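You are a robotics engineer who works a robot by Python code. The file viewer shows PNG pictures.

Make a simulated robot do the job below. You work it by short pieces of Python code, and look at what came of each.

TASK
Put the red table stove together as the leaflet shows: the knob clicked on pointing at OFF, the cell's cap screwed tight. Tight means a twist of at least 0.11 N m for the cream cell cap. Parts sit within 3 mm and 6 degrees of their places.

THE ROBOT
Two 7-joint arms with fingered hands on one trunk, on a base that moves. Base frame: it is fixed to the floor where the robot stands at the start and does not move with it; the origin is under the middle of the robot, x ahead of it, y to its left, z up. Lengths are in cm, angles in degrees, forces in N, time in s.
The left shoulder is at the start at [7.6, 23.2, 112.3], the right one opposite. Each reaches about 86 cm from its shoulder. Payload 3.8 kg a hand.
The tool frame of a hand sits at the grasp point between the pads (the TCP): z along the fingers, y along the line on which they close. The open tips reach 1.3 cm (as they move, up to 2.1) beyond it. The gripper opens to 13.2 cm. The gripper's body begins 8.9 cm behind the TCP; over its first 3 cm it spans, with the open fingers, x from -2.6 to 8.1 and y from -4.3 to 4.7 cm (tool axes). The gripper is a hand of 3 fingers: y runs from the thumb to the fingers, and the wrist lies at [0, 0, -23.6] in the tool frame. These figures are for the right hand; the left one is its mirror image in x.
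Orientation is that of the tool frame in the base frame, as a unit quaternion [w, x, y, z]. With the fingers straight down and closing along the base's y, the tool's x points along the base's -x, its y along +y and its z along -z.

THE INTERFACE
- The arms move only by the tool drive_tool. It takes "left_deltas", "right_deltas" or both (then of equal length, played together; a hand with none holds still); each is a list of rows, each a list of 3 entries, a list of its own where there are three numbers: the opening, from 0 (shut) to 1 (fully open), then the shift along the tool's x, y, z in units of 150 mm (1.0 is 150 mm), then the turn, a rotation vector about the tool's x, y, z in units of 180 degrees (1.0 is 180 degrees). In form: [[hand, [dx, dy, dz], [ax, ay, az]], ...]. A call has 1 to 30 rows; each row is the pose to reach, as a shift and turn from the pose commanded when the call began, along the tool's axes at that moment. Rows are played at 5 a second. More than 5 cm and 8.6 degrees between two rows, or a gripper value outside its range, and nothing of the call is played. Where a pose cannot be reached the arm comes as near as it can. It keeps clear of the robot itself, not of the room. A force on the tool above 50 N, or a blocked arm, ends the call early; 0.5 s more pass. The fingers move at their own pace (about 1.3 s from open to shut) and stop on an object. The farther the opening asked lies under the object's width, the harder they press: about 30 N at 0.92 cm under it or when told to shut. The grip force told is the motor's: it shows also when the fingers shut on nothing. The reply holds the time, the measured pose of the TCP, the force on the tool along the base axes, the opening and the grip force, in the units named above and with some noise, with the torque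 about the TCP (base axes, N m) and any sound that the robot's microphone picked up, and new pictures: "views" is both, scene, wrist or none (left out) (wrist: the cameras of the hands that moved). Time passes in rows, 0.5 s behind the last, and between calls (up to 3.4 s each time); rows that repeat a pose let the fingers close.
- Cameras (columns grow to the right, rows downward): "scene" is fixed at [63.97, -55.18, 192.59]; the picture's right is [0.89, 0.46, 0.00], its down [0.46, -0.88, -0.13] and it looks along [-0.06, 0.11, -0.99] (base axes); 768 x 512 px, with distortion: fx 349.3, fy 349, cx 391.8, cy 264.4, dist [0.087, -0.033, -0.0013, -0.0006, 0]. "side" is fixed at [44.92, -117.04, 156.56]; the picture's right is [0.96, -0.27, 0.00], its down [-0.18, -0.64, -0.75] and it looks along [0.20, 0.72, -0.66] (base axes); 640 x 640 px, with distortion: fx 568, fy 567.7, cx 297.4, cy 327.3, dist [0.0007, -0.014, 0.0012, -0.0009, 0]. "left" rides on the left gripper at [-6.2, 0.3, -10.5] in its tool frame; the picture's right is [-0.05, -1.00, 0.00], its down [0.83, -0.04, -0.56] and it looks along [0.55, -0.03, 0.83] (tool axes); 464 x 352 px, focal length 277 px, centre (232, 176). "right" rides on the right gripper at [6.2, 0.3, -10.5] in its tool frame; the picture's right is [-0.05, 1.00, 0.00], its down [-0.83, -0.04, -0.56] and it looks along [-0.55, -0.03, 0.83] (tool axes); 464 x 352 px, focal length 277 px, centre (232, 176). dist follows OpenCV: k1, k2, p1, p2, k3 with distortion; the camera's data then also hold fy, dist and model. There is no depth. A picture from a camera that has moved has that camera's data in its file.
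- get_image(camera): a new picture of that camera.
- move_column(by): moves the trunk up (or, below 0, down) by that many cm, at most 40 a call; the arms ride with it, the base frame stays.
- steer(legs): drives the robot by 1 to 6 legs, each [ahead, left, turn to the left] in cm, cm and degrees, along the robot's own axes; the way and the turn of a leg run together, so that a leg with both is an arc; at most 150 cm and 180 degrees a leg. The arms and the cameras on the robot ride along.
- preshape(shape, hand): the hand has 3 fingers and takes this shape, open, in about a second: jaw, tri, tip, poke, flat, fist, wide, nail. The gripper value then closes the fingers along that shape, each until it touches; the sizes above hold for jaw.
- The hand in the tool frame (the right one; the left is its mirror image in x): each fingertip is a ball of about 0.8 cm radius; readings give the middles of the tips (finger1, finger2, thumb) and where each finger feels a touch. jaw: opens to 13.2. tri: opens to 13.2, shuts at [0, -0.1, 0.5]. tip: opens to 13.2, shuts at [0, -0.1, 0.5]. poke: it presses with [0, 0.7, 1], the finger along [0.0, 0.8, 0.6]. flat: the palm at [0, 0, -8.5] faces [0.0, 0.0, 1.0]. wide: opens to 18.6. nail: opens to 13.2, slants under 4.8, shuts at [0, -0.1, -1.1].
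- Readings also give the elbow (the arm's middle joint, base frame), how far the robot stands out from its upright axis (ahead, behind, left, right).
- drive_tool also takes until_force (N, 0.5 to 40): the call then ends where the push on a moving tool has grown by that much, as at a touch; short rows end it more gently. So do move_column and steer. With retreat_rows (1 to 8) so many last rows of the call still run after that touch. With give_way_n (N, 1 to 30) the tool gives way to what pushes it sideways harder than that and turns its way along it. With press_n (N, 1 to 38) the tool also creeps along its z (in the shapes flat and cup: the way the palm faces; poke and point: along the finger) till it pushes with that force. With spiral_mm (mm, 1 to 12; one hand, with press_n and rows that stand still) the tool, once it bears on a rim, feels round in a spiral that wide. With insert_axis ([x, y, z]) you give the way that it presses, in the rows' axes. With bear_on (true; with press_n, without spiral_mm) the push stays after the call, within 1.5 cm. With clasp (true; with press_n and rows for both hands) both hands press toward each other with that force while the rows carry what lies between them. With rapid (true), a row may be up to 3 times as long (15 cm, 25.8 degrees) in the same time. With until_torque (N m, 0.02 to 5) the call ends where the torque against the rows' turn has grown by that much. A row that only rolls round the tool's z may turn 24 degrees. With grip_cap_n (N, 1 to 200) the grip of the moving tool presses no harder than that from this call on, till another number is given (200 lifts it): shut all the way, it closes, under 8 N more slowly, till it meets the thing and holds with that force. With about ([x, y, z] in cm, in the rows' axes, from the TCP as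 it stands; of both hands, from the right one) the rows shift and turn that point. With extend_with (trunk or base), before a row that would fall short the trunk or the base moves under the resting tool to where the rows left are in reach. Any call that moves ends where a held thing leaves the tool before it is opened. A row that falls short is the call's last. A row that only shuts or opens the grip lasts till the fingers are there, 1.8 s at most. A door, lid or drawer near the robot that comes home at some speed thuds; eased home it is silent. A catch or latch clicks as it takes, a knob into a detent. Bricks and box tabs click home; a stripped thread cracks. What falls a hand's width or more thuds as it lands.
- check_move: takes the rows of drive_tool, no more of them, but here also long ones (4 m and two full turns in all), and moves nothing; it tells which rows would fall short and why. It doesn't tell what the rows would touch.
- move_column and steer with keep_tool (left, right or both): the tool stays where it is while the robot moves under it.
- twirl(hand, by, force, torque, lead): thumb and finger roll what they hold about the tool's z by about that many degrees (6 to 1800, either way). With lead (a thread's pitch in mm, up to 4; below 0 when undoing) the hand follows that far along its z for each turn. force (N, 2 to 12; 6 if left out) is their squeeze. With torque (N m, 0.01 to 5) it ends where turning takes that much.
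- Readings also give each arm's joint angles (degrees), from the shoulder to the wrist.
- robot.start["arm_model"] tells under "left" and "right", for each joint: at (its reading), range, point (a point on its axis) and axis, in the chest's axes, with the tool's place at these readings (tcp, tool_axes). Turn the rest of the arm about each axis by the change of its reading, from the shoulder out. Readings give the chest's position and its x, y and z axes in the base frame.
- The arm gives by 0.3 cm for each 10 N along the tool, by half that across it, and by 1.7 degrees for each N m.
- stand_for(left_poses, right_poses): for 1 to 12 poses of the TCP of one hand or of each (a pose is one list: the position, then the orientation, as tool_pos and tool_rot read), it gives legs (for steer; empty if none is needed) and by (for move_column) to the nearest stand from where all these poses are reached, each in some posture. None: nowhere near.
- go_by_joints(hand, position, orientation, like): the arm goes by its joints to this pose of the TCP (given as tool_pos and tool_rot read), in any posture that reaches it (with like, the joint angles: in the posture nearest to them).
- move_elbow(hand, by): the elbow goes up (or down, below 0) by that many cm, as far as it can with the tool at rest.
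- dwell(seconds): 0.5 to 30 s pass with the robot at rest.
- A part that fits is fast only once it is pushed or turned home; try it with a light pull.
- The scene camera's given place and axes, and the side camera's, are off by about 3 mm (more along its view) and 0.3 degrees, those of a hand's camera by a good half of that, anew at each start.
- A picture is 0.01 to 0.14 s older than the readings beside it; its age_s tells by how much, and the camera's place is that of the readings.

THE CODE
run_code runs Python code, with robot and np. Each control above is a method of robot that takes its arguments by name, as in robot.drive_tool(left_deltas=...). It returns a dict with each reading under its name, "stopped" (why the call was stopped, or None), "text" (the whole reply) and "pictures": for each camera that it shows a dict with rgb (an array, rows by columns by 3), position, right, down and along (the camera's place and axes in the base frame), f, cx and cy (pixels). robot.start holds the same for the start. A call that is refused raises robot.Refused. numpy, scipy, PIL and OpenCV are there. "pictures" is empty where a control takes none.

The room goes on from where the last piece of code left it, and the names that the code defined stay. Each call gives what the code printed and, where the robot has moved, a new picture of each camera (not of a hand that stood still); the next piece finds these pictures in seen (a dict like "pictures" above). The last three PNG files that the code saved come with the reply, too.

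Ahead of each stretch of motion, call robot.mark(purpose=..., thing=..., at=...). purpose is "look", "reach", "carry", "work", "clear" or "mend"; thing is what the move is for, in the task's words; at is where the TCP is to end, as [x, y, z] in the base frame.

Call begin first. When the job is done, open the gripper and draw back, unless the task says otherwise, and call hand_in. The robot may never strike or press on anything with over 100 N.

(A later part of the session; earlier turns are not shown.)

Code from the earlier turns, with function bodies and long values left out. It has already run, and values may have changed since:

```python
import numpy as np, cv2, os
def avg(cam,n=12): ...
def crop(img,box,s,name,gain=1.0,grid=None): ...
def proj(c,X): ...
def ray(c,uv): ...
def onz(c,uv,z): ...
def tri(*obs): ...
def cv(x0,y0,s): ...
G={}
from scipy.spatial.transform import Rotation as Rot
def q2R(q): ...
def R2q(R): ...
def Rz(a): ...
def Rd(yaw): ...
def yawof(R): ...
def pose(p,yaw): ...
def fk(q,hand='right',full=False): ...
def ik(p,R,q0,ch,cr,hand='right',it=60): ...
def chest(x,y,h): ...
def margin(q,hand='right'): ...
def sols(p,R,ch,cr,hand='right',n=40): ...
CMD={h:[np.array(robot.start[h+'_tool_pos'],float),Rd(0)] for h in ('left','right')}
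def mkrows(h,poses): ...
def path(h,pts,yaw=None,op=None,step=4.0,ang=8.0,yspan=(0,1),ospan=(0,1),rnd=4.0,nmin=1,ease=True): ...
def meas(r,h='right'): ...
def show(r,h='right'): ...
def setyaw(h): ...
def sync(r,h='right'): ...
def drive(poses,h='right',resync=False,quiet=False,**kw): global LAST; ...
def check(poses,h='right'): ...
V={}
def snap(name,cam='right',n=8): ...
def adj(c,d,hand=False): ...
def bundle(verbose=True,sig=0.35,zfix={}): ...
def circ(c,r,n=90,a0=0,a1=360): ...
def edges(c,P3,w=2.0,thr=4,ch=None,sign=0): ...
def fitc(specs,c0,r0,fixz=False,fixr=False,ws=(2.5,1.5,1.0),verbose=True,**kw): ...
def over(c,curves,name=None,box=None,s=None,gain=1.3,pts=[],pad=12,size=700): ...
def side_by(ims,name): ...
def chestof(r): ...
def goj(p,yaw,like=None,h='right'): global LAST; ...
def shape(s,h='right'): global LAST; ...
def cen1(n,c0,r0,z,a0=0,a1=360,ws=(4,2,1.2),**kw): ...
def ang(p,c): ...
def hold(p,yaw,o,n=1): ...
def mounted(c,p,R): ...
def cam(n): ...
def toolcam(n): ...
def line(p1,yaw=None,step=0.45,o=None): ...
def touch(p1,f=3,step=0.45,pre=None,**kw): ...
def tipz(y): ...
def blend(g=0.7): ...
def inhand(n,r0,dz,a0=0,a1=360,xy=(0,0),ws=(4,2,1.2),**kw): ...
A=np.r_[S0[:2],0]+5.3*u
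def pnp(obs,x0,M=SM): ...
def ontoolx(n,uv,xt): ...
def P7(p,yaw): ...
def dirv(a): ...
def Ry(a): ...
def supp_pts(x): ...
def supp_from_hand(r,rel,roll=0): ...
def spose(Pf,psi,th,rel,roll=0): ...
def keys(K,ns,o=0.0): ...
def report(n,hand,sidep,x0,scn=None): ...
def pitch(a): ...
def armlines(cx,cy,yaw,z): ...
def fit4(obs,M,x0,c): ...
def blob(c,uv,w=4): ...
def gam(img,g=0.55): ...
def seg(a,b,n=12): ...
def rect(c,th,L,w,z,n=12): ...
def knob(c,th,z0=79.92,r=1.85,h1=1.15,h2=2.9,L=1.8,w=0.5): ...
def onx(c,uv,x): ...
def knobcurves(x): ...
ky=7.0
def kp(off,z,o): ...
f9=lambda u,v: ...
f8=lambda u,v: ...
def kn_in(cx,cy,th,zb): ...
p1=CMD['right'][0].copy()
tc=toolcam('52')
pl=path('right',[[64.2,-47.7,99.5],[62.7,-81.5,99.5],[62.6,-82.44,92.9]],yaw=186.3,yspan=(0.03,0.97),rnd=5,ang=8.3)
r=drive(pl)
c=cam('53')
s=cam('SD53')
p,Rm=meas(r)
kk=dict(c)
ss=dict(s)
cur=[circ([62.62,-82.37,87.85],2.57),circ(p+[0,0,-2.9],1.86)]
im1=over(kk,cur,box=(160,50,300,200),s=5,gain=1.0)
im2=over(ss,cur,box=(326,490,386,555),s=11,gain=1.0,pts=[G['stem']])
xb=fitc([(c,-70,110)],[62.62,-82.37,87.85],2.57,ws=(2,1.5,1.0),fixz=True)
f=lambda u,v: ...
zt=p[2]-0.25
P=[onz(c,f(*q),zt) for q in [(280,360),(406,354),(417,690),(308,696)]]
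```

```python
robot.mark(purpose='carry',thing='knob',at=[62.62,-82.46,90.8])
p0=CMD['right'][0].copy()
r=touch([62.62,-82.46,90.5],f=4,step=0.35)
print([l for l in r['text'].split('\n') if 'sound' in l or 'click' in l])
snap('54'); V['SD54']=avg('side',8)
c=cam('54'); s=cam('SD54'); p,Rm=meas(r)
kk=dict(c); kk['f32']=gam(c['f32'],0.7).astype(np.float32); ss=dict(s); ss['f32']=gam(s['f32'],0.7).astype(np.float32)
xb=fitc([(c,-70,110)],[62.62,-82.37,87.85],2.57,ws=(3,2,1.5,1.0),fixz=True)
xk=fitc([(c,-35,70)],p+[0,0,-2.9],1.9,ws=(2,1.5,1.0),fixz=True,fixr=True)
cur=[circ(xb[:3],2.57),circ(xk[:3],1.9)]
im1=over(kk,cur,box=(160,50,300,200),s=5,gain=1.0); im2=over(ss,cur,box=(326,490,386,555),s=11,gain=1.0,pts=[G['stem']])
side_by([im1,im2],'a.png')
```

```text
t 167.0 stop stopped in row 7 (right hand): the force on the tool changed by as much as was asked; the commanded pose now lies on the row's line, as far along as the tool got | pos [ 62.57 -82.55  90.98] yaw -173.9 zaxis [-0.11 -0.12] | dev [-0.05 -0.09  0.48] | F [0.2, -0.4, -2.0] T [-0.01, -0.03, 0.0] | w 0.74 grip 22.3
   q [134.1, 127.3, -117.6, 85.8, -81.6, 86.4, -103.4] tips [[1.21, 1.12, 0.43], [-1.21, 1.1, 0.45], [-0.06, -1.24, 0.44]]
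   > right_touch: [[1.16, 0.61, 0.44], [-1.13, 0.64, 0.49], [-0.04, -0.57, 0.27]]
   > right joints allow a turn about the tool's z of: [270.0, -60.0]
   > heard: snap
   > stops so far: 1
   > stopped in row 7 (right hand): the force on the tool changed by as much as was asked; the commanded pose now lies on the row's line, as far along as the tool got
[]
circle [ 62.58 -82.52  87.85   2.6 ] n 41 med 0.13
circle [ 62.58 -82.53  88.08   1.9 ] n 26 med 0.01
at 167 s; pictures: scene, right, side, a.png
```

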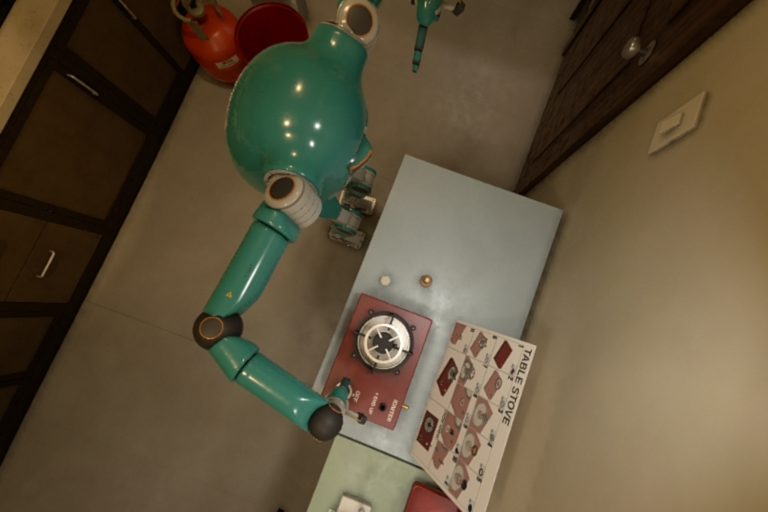

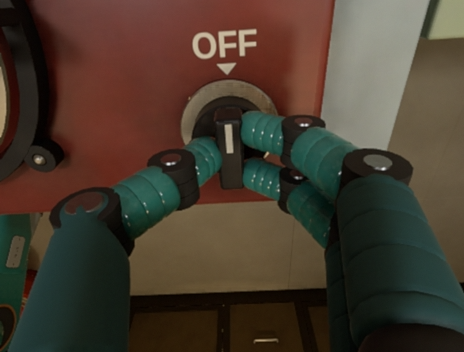

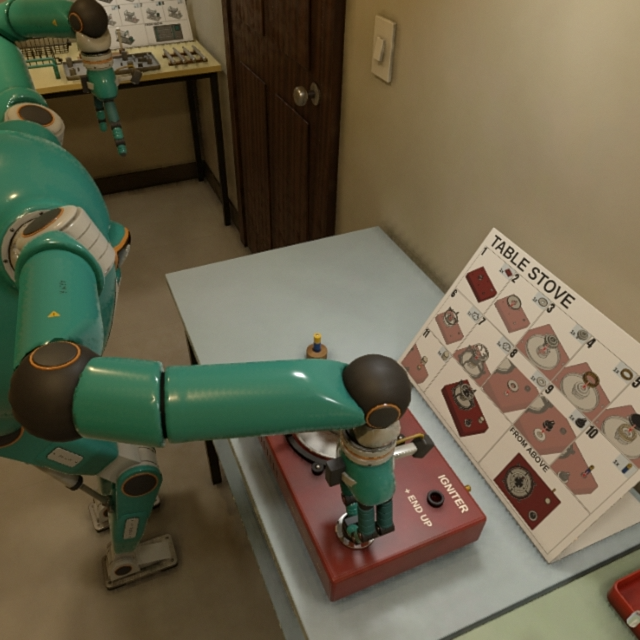

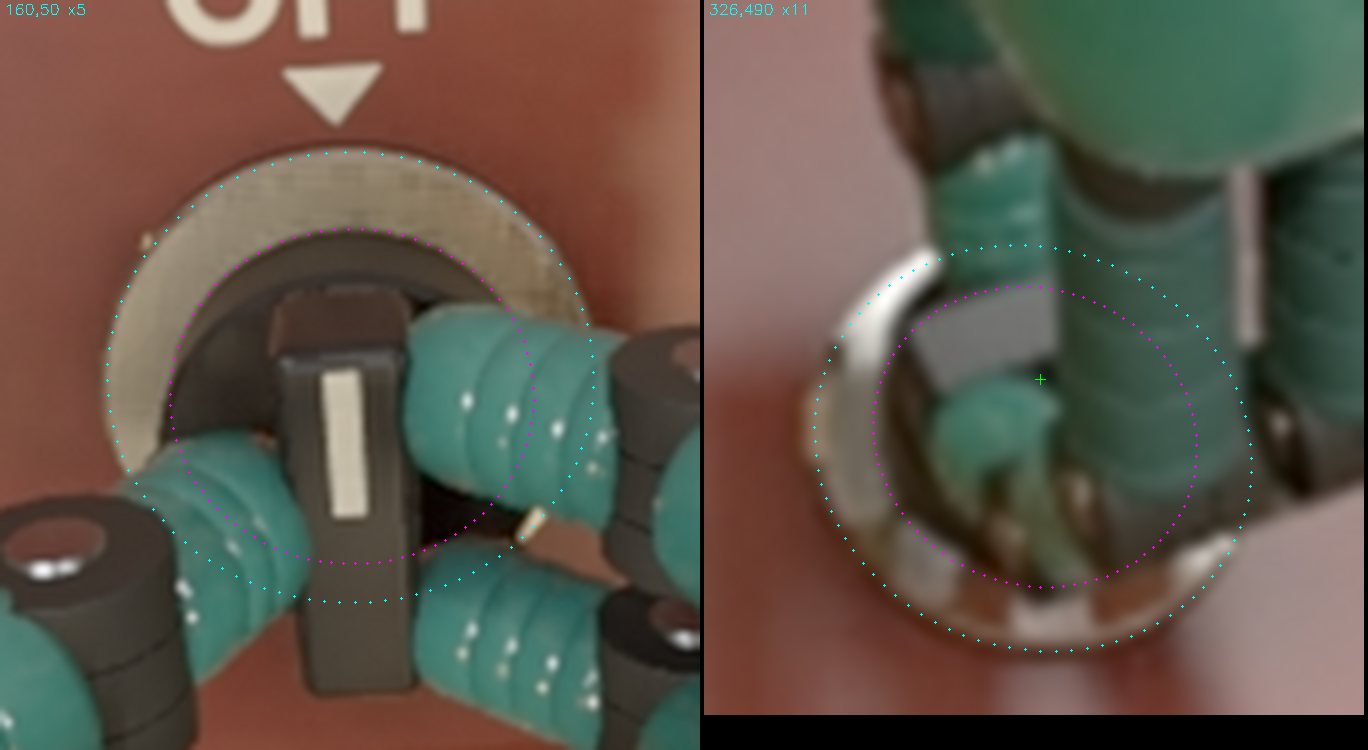

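```python
robot.mark(purpose='work',thing='knob',at=[62.62,-82.46,90.8])
p0=CMD['right'][0].copy(); print(p0)
r=drive([(p0+[0,0,-0.2],Rd(186.3),0),(p0+[0,0,-0.35],Rd(186.3),0),(p0+[0,0,-0.35],Rd(186.3),0)])
r=drive([(p0+[0,0,-0.1],Rd(186.3),0),(p0+[0,0,0.12],Rd(186.3),0),(p0+[0,0,0.12],Rd(186.3),0)])
snap('55')
c=cam('55'); p,Rm=meas(r)
xb=fitc([(c,-70,110)],[62.62,-82.37,87.85],2.57,ws=(3,2,1.5,1.0),fixz=True)
xk=fitc([(c,-35,70)],p+[0,0,-2.9],1.9,ws=(2,1.5,1.0),fixz=True,fixr=True)
side_by([crop(gam(V[n]['f32'],0.7),(160,50,300,200),5,'t.png') for n in ['54','55']],'a.png')
```

```text
[ 62.62 -82.46  90.98]
t 167.9 stop None | pos [ 62.58 -82.54  90.96] yaw -173.9 zaxis [-0.11 -0.01] | dev [-0.04 -0.08  0.33] | F [-2.3, 0.1, 6.3] T [0.09, 0.05, 0.04] | w 0.75 grip 21.7
   q [134.0, 127.1, -117.8, 85.4, -81.3, 86.2, -103.6] tips [[1.21, 1.12, 0.43], [-1.21, 1.1, 0.45], [-0.06, -1.24, 0.44]]
   > right_touch: [[1.18, 0.59, 0.46], [-1.16, 0.6, 0.55], [-0.02, -0.76, 0.58]]
   > right joints allow a turn about the tool's z of: [270.0, -60.0]
   > stops so far: 1
t 168.6 stop None | pos [ 62.58 -82.55  90.98] yaw -173.9 zaxis [-0.11 -0.12] | dev [-0.04 -0.09 -0.12] | F [-0.7, 0.5, -2.6] T [0.02, -0.04, 0.03] | w 0.74 grip 21.8
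   q [133.8, 127.2, -117.4, 85.8, -81.4, 86.4, -103.4] tips [[1.21, 1.12, 0.43], [-1.21, 1.1, 0.45], [-0.06, -1.24, 0.44]]
   > right_touch: [[1.28, 0.59, 0.55], [-1.21, 0.58, 0.59], [-0.03, -0.61, 0.39]]
   > right joints allow a turn about the tool's z of: [270.0, -60.0]
   > stops so far: 1
circle [ 62.57 -82.51  87.85   2.61] n 40 med 0.17
circle [ 62.58 -82.54  88.08   1.9 ] n 26 med 0.01
at 169 s; pictures: scene, side, t.png, a.png
```

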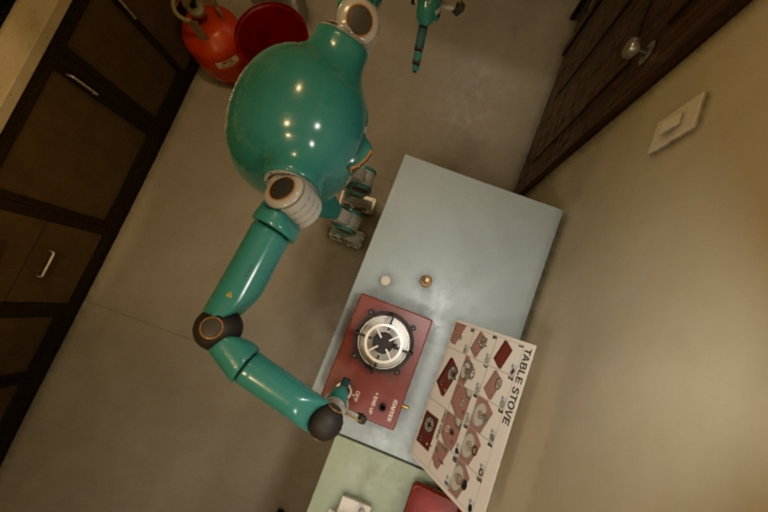

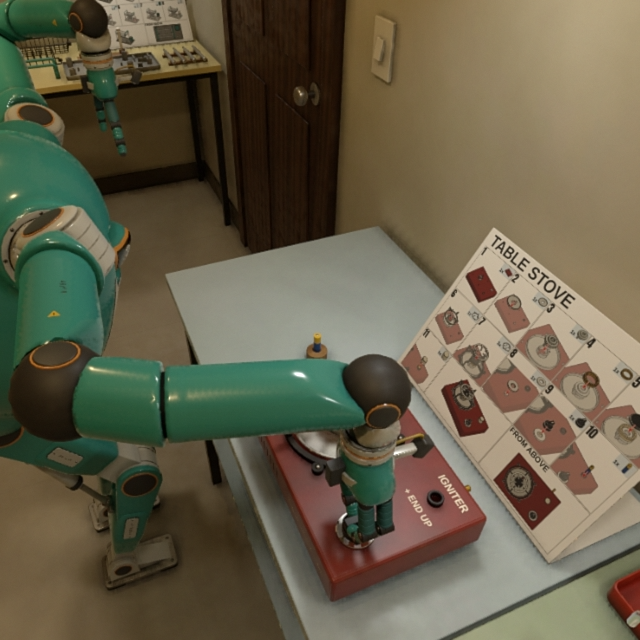

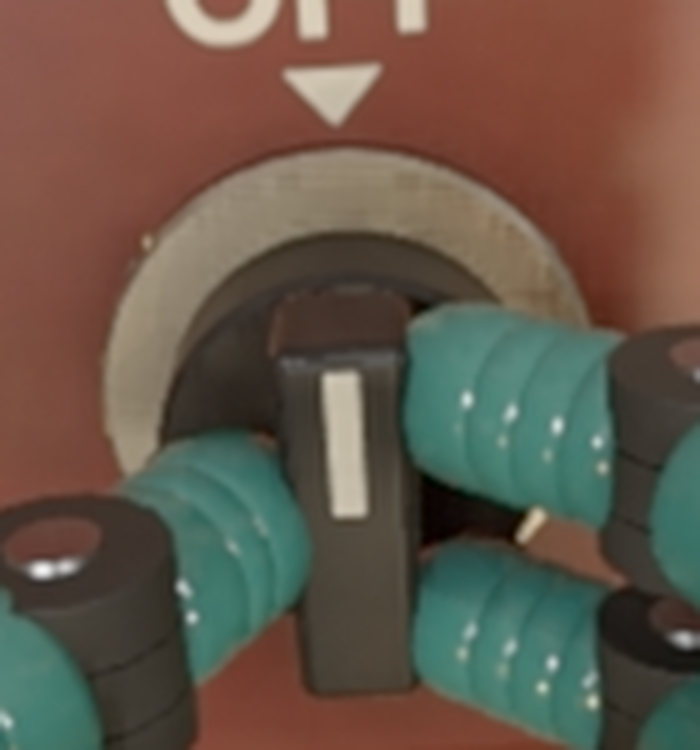

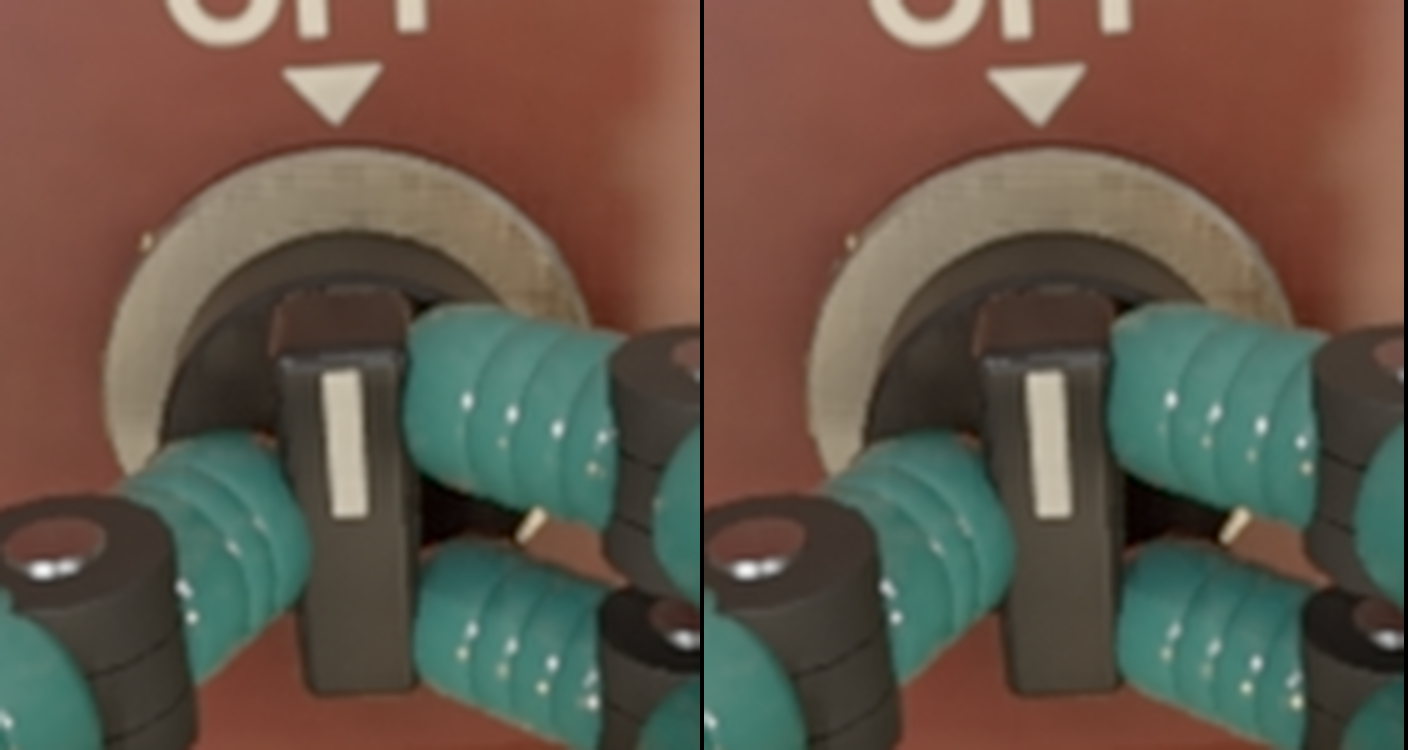

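```python
c9=cam('49'); s=cam('SD53'); sc=cam('SC53')
CE=np.array([69.72,-42.58,85.4])
ims=[]
for k,sc_ in [(c9,5),(cam('SD47'),14),(sc,25)]:
    kk=dict(k); kk['f32']=gam(k['f32'],0.7).astype(np.float32)
    ims.append(over(kk,[circ(CE,0.7,30),circ([69.72,-42.58,81.5],1.9,50),circ([69.72,-42.58,81.5],0.7,30),circ([69.72,-42.58,79.92],1.9,50)],s=sc_,gain=1.0,pad=6))
side_by(ims,'a.png')
c7=cam('47'); s7=cam('SD47')
xo=fitc([(c7,-100,110),(s7,-30,130)],[74.54,-81.09,88.2],1.2,ws=(2,1.5,1.0))
xi=fitc([(c7,0,360),(s7,0,360)],xo[:3],0.82,ws=(2,1.5,1.0))
xi1=fitc([(c7,0,360)],xi[:3],xi[3],ws=(1.5,1.0),fixz=True)
xi2=fitc([(s7,0,360)],xi[:3],xi[3],ws=(1.5,1.0),fixz=True)
ims=[]
for k,sc_ in [(c7,14),(s7,18),(sc,30)]:
    kk=dict(k); kk['f32']=gam(k['f32'],0.6).astype(np.float32)
    ims.append(over(kk,[circ(xi[:3],xi[3],30),circ(xi[:3],1.22,40),circ([xi[0],xi[1],87.35],1.22,40)],s=sc_,gain=1.0,pad=4))
side_by(ims,'b.png')
```

```text
circle [ 74.6  -81.05  88.15   1.14] n 71 med 0.17
circle [ 74.65 -81.03  88.12   0.76] n 175 med 0.25
circle [ 74.66 -81.06  88.12   0.72] n 81 med 0.1
circle [ 74.65 -81.03  88.12   0.78] n 90 med 0.01
at 169 s; pictures: a.png, b.png
```

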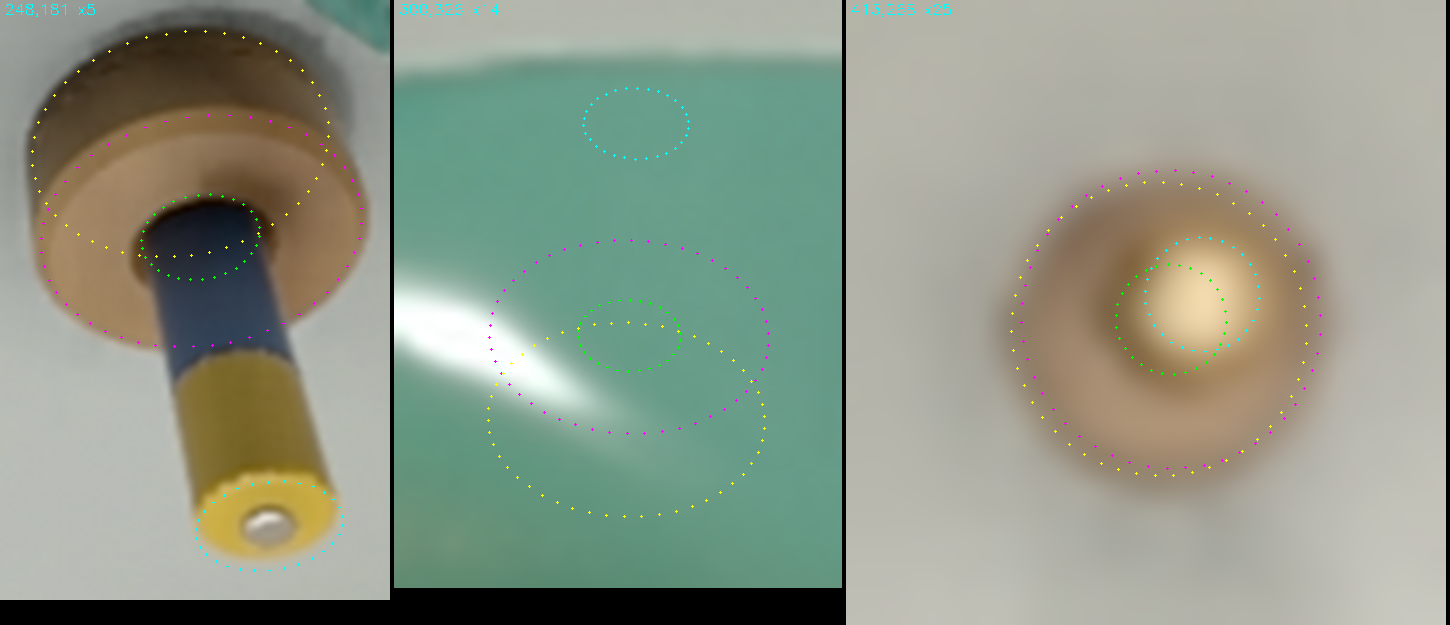

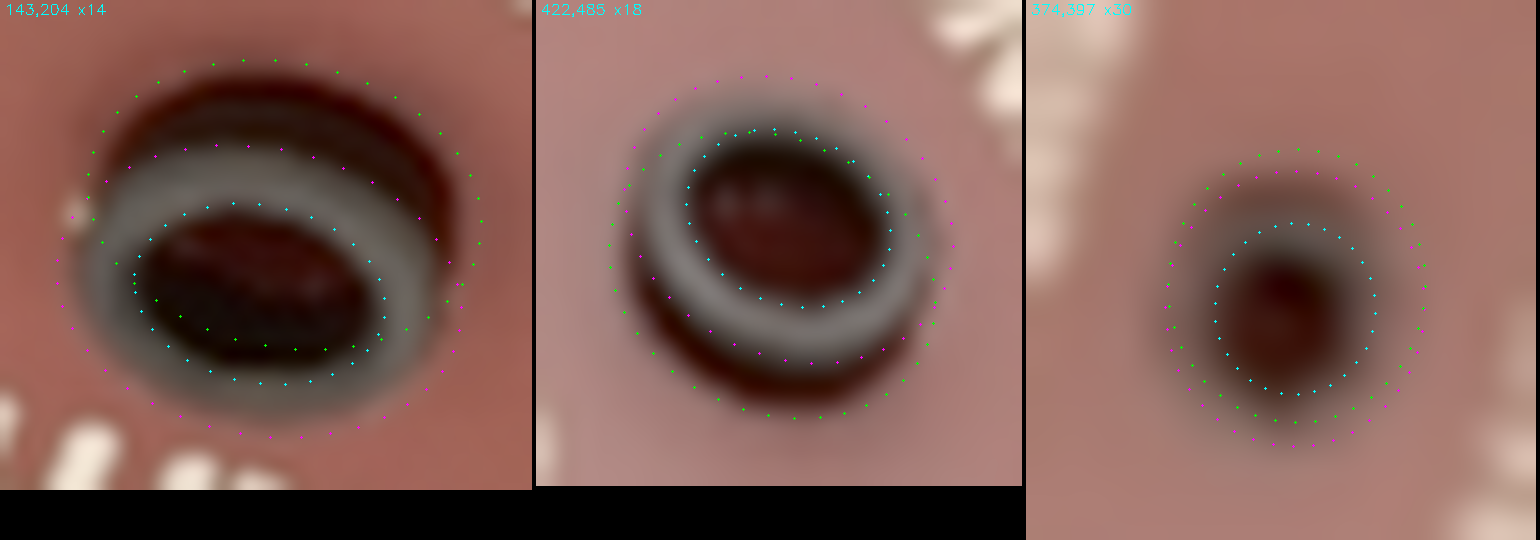

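```python
G['tubetop']=np.array([74.65,-81.04,88.12])
p0=CMD['right'][0].copy()
robot.mark(purpose='clear',thing='knob',at=[62.7,-82,95])
r=drive([(p0+[0,0,-0.03],Rd(186.3),2.4/13.2),(p0+[0,0,0.3],Rd(186.3),3.0/13.2),(p0+[0,0,1.6],Rd(186.3),3.4/13.2),(p0+[0.1,0.2,3.6],Rd(186.3),3.4/13.2)],grip_cap_n=200)
snap('56'); V['SD56']=avg('side',8)
cy=215; ty=np.r_[dirv(cy+90)[:2],0]
CP=np.array([69.72,-42.58,0])-0.27*ty
robot.mark(purpose='reach',thing='cell',at=list(CP+[0,0,85.2]))
pl=path('right',[[63.3,-78.5,98],CP+[-0.2,-1.0,98],CP+[0,0,87.8]],yaw=cy,op=3.4/13.2,rnd=6)
check(pl)
for p,R_,o in pl: print(p.round(1),round(yawof(R_)))
r=drive(pl)
snap('57'); V['SD57']=avg('side',8); V['SC57']=avg('scene',8)
c=cam('57'); kk=dict(c); kk['f32']=gam(c['f32'],0.7).astype(np.float32)
over(kk,[circ([69.72,-42.58,85.25],0.7,30),circ([69.72,-42.58,81.5],1.9,50),circ([69.72,-42.58,81.5],0.7,30)],'a.png',gain=1.0,pad=15)
crop(gam(V['56']['f32'],0.7),(160,20,300,170),5,'b.png')
```

```text
t 170.7 stop None | pos [ 62.62 -82.41  94.7 ] yaw -173.9 zaxis [-0.11 -0.12] | dev [-0.1  -0.15  0.  ] | F [0.0, 0.0, 0.3] T [0.04, 0.0, 0.01] | w 3.23 grip 0.0
   q [133.2, 126.9, -110.5, 84.8, -81.6, 92.7, -103.2] tips [[1.23, 2.45, 0.56], [-1.22, 2.57, 0.47], [-0.02, -2.6, 0.4]]
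   > right joints allow a turn about the tool's z of: [270.0, -60.0]
   > stops so far: 1
14 rows: every row is in reach
right fingertips at the last pose, as now bent (base frame): [[72.1, -43.8, 87.2], [70.1, -45.1, 87.3], [68.2, -40.3, 87.4]]
[ 62.9 -81.1  95.7] -172
[ 63.3 -78.3  97.1] -170
[ 64.  -74.5  97.9] -168
[ 64.6 -70.7  98. ] -165
[ 65.3 -66.8  98. ] -163
[ 66. -63.  98.] -161
[ 66.6 -59.1  98. ] -159
[ 67.3 -55.3  98. ] -157
[ 68.  -51.4  98. ] -155
[ 68.6 -47.6  97.8] -153
[ 69.2 -44.3  96. ] -151
[ 69.5 -42.8  92.5] -149
[ 69.5 -42.5  89.4] -147
[ 69.6 -42.4  87.8] -145
t 173.9 stop None | pos [ 69.67 -42.35  87.71] yaw -144.8 zaxis [-0.22 -0.07] | dev [ 0.1   0.01 -0.09] | F [0.9, -0.4, 0.4] T [0.01, 0.0, 0.02] | w 3.26 grip 0.2
   q [127.9, 85.5, -109.5, 116.8, -78.0, 70.0, -63.6] tips [[1.23, 2.45, 0.56], [-1.22, 2.57, 0.47], [-0.02, -2.6, 0.4]]
   > right joints allow a turn about the tool's z of: [240.0, -110.0]
   > stops so far: 1
at 174 s; pictures: scene, right, side, a.png, b.png
```

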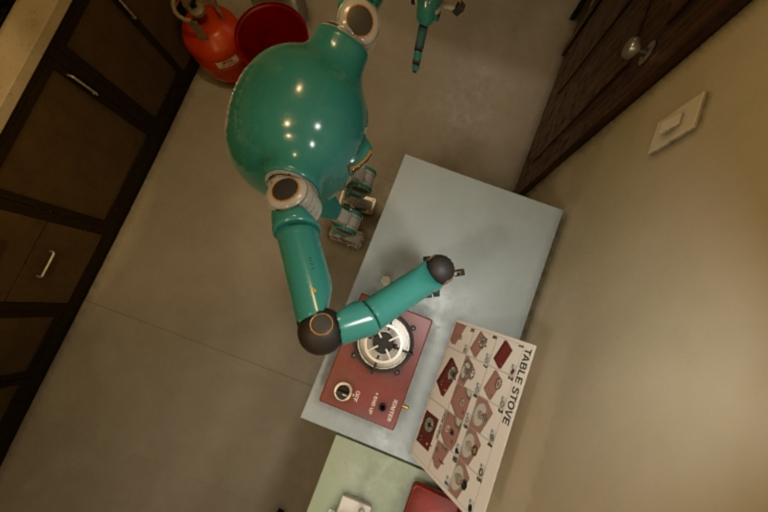

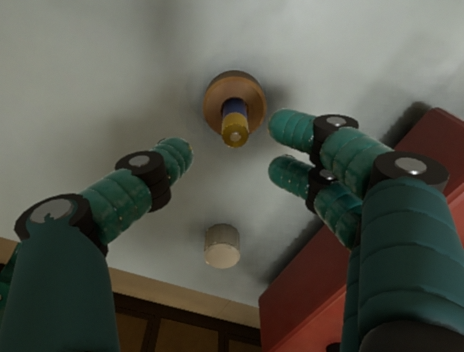

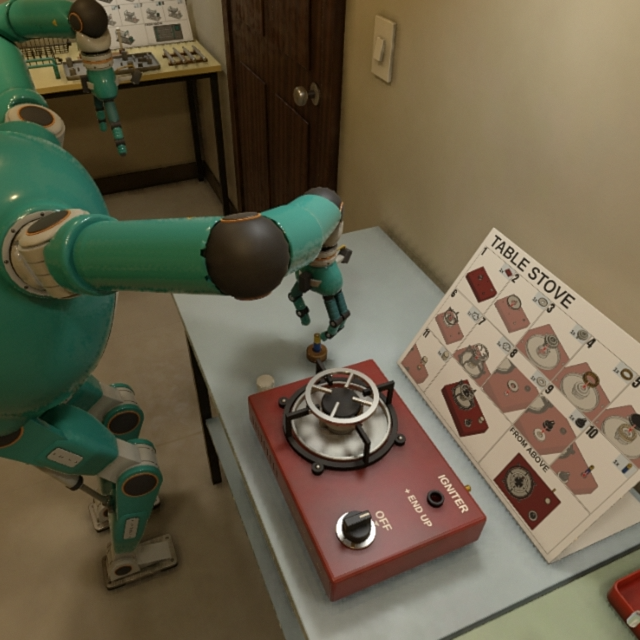

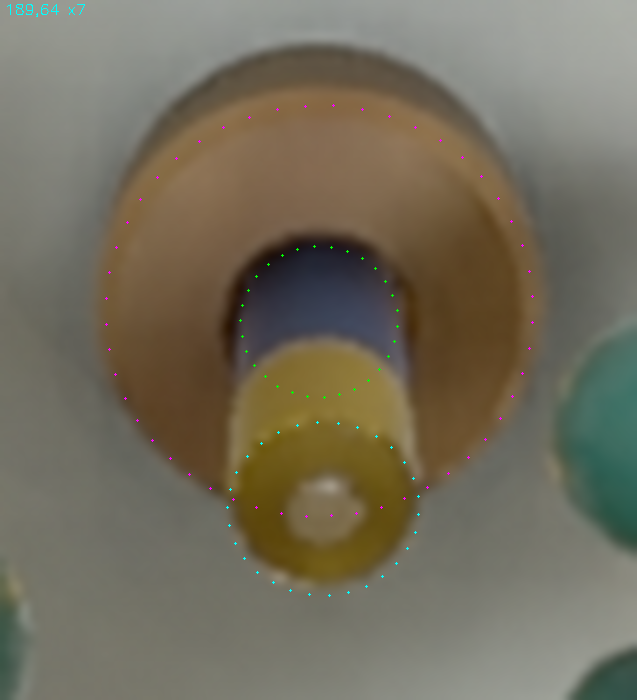

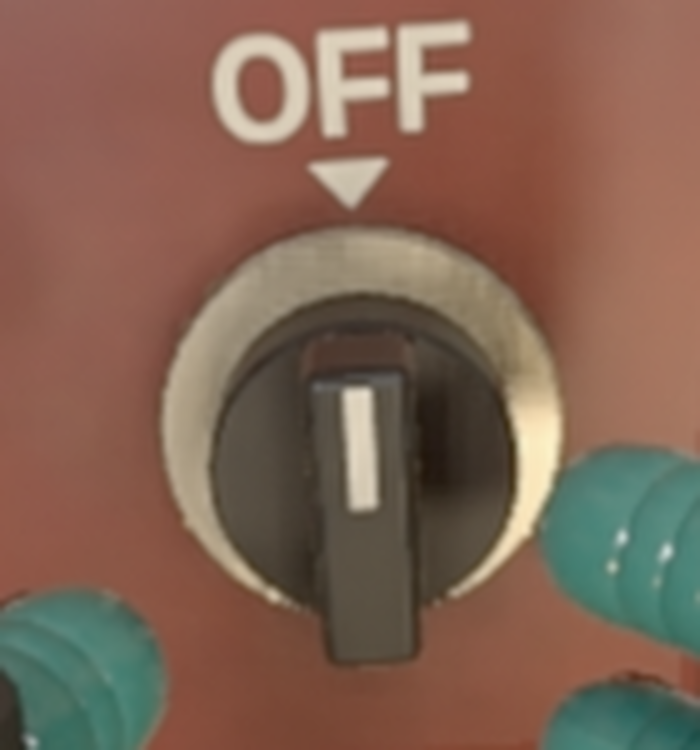

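```python
c=cam('57'); c9=cam('49'); s=cam('SD57')
xt=fitc([(c,0,360),(c9,0,360)],[69.74,-42.57,85.15],0.68,ws=(2,1.5,1.0))
xt1=fitc([(c,0,360)],xt[:3],xt[3],ws=(1.5,1.0),fixz=True)
xh=fitc([(c,-60,130),(c9,100,280)],[69.78,-42.55,81.5],0.85,ws=(2,1.5,1.0))
xm=fitc([(c,-35,105),(c9,130,270)],[69.74,-42.57,83.6],0.68,ws=(3,2,1.0),fixr=True)
ims=[]
for k,sc_ in [(c,7),(c9,5),(s,14)]:
    kk=dict(k); kk['f32']=gam(k['f32'],0.7).astype(np.float32)
    ims.append(over(kk,[circ(xt[:3],xt[3],30),circ(xh[:3],1.95,50),circ(xh[:3],xh[3],30),circ(xm[:3],xm[3],30)],s=sc_,gain=1.0,pad=6))
side_by(ims,'a.png')
print(meas(V['57']['r'])[0])
```

```text
circle [ 69.78 -42.56  85.25   0.67] n 172 med 0.2
circle [ 69.78 -42.56  85.25   0.66] n 90 med 0.27
circle [ 69.75 -42.57  81.7    0.87] n 89 med 0.12
circle [ 69.78 -42.55  83.75   0.68] n 65 med 0.14
[ 69.67 -42.35  87.71]
at 174 s; pictures: a.png
```

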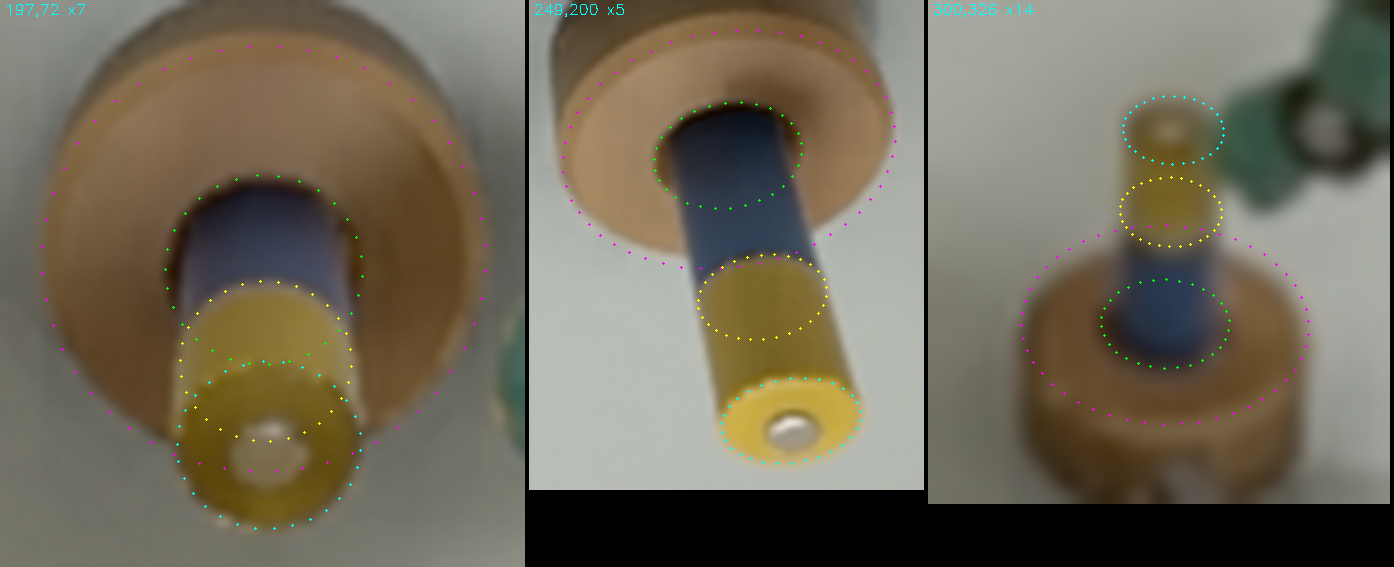

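```python
p0=CMD['right'][0].copy(); pg=np.array([p0[0]-0.03,p0[1]+0.0,85.2])
pl=[(p0+(pg-p0)*t,Rd(cy),o/13.2) for t,o in [(0.4,3.2),(0.8,2.8),(1,2.4)]]+hold(pg,cy,0,2)
r=drive(pl,grip_cap_n=14)
snap('58'); V['SD58']=avg('side',8)
c=cam('58'); s=cam('SD58')
ims=[]
for k,sc_ in [(c,6),(s,14)]:
    kk=dict(k); kk['f32']=gam(k['f32'],0.7).astype(np.float32)
    ims.append(over(kk,[circ(xt[:3],xt[3],30),circ(xh[:3],1.95,50),circ(xh[:3],xh[3],30),circ(xm[:3],xm[3],30)],s=sc_,gain=1.0,pad=10))
side_by(ims,'a.png')
```

```text
t 176.7 stop None | pos [ 69.62 -42.39  85.07] yaw -145.0 zaxis [-0.11 -0.03] | dev [ 0.08 -0.03 -0.13] | F [-0.3, -0.2, 0.1] T [-0.02, 0.01, -0.02] | w 0.36 grip 11.5
   q [126.0, 83.9, -112.1, 116.5, -80.4, 65.9, -62.8] tips [[1.28, 0.43, 0.3], [-1.18, 1.34, 0.55], [-0.02, -0.83, 0.31]]
   > right_touch: [[0.51, 0.51, 0.33], [-0.69, 0.93, 0.55], [-0.04, -0.08, 0.46]]
   > right joints allow a turn about the tool's z of: [240.0, -110.0]
   > stops so far: 1
at 177 s; pictures: scene, right, side, a.png
```

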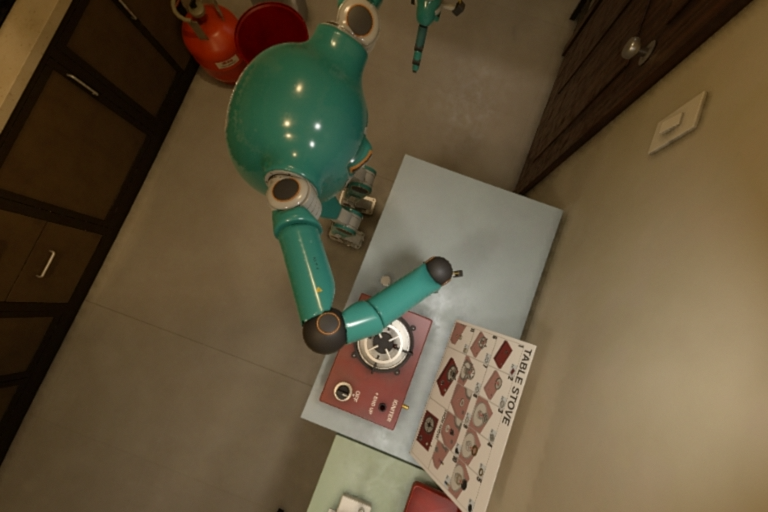

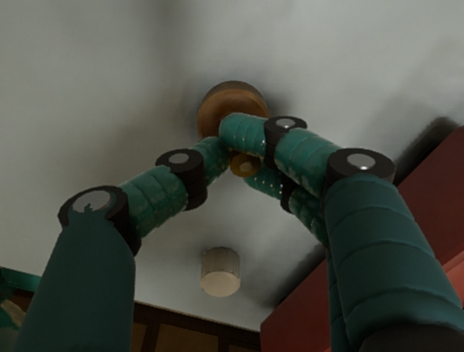

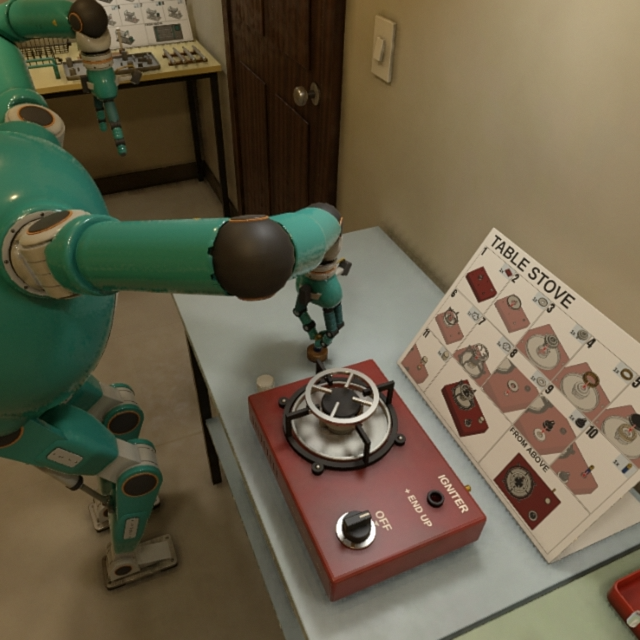

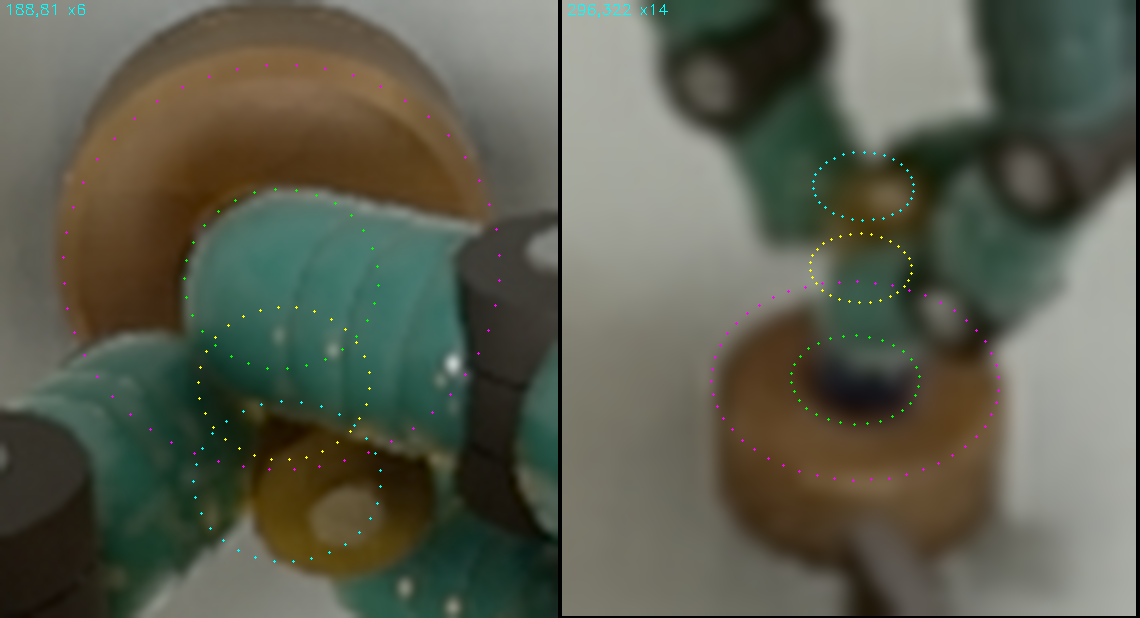

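```python
robot.mark(purpose='carry',thing='cell',at=[74.5,-80.7,89.5])
p0=CMD['right'][0].copy()
r=drive([(p0+[0,0,dz],Rd(cy),0) for dz in (0.4,1.1,2.0,3.2,4.5)])
snap('59'); V['SD59']=avg('side',12); V['SC59']=avg('scene',8)
c=cam('59'); s=cam('SD59')
side_by([crop(gam(V['59']['f32'],0.7),(185,60,285,190),6,'t.png',grid=10),crop(gam(V['SD59']['f32'],0.7),(296,305,340,365),13,'t.png',grid=10)],'a.png')
```

```text
t 178.1 stop None | pos [ 69.67 -42.37  89.7 ] yaw -145.1 zaxis [ 0.03 -0.11] | dev [ 0.13 -0.01  0.  ] | F [-0.5, -0.3, -0.2] T [0.01, 0.02, -0.01] | w 0.32 grip 12.2
   q [130.2, 86.4, -108.7, 116.6, -76.1, 72.4, -64.2] tips [[1.28, 0.43, 0.3], [-1.18, 1.34, 0.55], [-0.02, -0.77, 0.21]]
   > right_touch: [[0.58, 0.5, 0.29], [-0.76, 0.87, 0.5], [0.01, -0.08, 0.38]]
   > right joints allow a turn about the tool's z of: [240.0, -110.0]
   > stops so far: 1
at 178 s; pictures: scene, right, side, t.png, a.png
```

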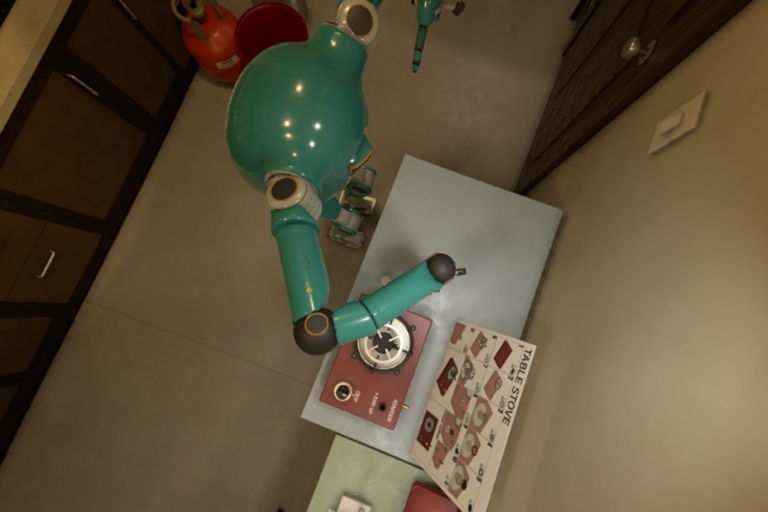

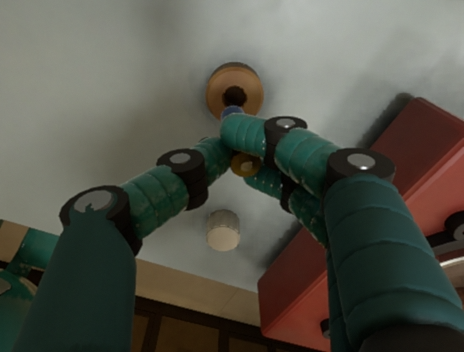

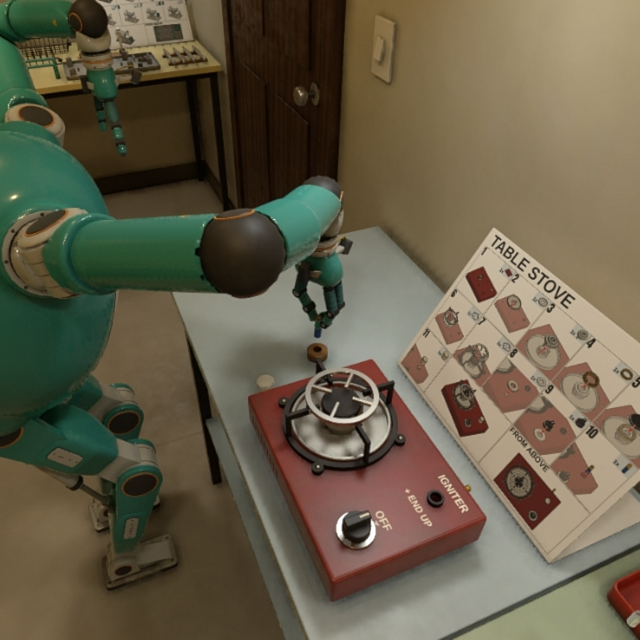

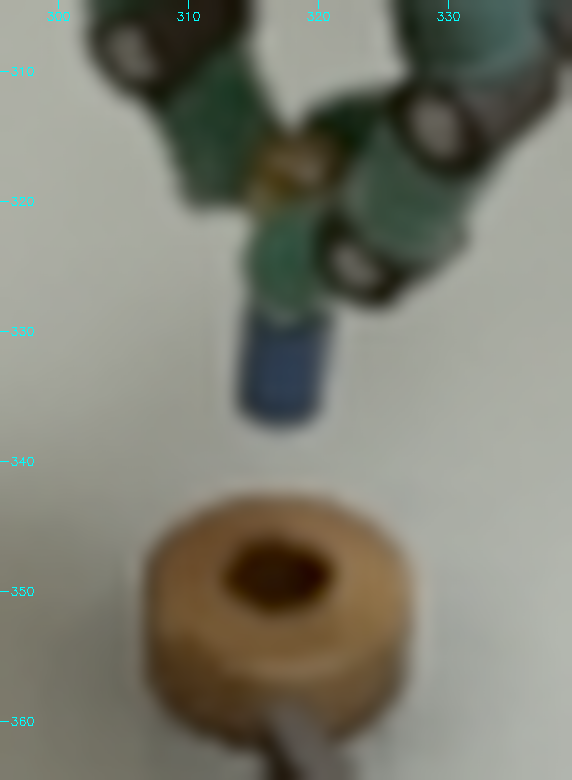

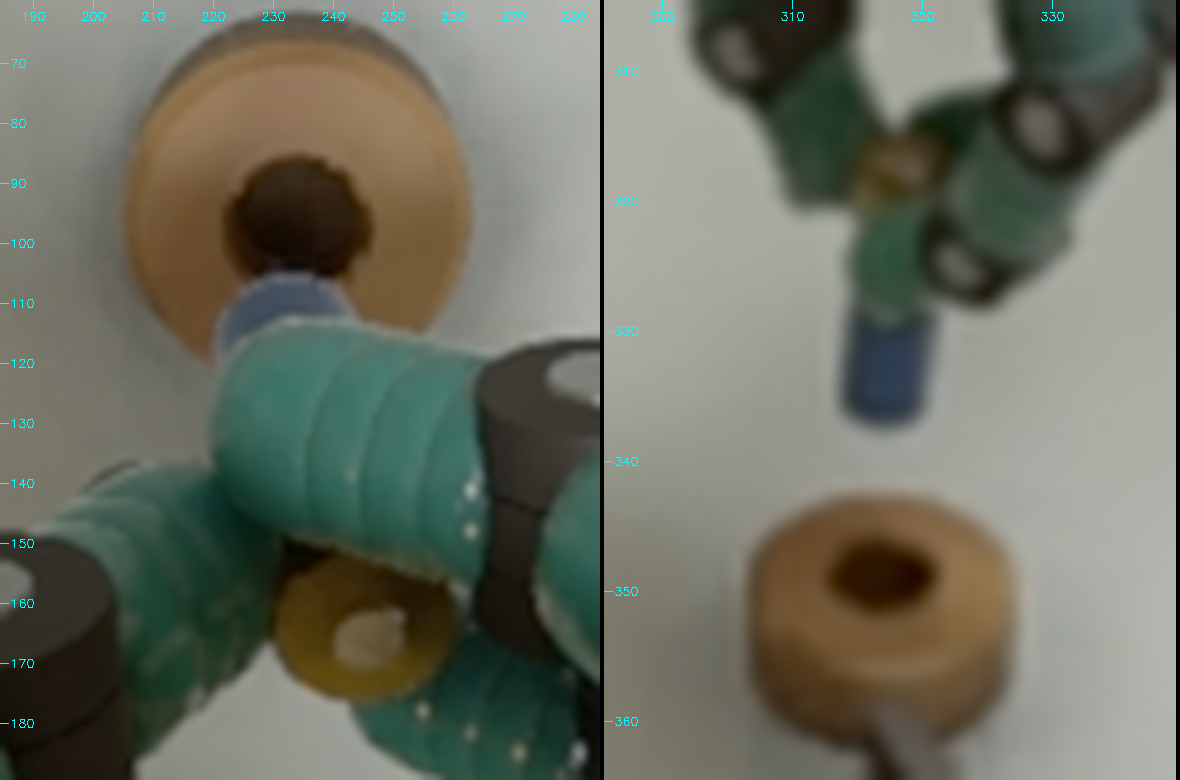

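```python
p,Rm=meas(V['59']['r'])
top=fitc([(c,110,340)],p+[0.25,-0.55,0.18],0.68,ws=(3,2,1.0),fixz=True,fixr=True)
top2=fitc([(c,110,340)],top[:3],0.68,ws=(1.5,1.0),fixz=True)
bot=fitc([(c,-30,95),(s,170,350)],p+[0.13,-0.18,-4.8],0.68,ws=(2,1.5,1.0),fixr=True)
b1=fitc([(c,-30,95)],bot[:3],0.68,ws=(1.5,1.0),fixr=True,fixz=True)
b2=fitc([(s,170,350)],bot[:3],0.68,ws=(1.5,1.0),fixr=True,fixz=True)
tt=Rm.T@(top[:3]-p); tb=Rm.T@(bot[:3]-p); print('tool frame top',tt,'bottom',tb)
ax=(tb-tt); print('len',np.linalg.norm(ax)); ax/=np.linalg.norm(ax); print(np.degrees(ax[:2]))
ims=[]
for k,sc_ in [(c,7),(s,18)]:
    kk=dict(k); kk['f32']=gam(k['f32'],0.7).astype(np.float32)
    ims.append(over(kk,[circ(top[:3],0.68,30),circ(bot[:3],0.68,30)],s=sc_,gain=1.0,pad=8))
side_by(ims,'a.png')
```

```text
circle [ 69.94 -42.96  89.88   0.68] n 46 med 0.12
circle [ 69.94 -42.96  89.88   0.68] n 46 med 0.13
circle [ 69.86 -42.42  85.05   0.68] n 75 med 0.12
circle [ 69.87 -42.42  85.05   0.68] n 31 med 0.13
circle [ 69.81 -42.39  85.05   0.68] n 45 med 0.12
tool frame top [-0.11  0.64 -0.18] bottom [0.13 0.14 4.65]
len 4.8653465949336585
[ 2.86 -5.89]
at 178 s; pictures: a.png
```

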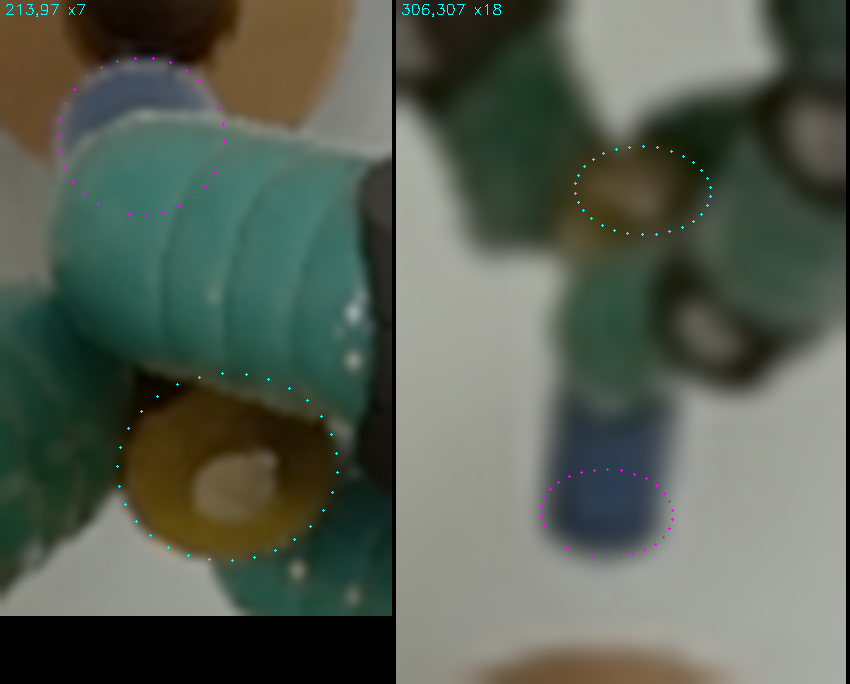

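```python
def align(ax):
    v=np.cross(ax,[0,0,1.]); return v/np.linalg.norm(v)*np.arccos(ax[2])
rv=align(ax); Rcell=Rd(cy)@Rot.from_rotvec(rv).as_matrix(); print(Rcell@ax)
TT=G['tubetop']; ph=TT+[0,0,1.2]-Rcell@tb; print(ph)
pl=path('right',[[69.8,-43.0,100.2],[ph[0]-0.1,ph[1]+0.8,100.2],ph],rnd=5)
n=len(pl); pl=[(p_,Rd(cy)@Rot.from_rotvec(rv*min(1,(i+1)/(n-3))).as_matrix(),0) for i,(p_,R_,o) in enumerate(pl)]
check(pl)
for p_,R_,o in pl: print((p_+R_@tb).round(1))
```

```text
[-0.  0. -1.]
[ 74.38 -80.48  93.94]
15 rows: every row is in reach
right fingertips at the last pose, as now bent (base frame): [[75.6, -80.2, 93.6], [74.2, -82.3, 93.6], [74.0, -80.0, 93.5]]
[ 69.8 -42.5  86.5]
[ 69.8 -42.8  89.6]
[ 70.  -43.5  93.2]
[ 70.4 -46.5  95.4]
[ 70.9 -50.2  95.6]
[ 71.3 -54.   95.6]
[ 71.8 -57.8  95.6]
[ 72.3 -61.6  95.6]
[ 72.7 -65.4  95.6]
[ 73.2 -69.1  95.6]
[ 73.7 -72.9  95.6]
[ 74.1 -76.7  95.5]
[ 74.5 -79.8  93.6]
[ 74.6 -80.8  90.8]
[ 74.6 -81.   89.3]
at 178 s; pictures: scene, side
```

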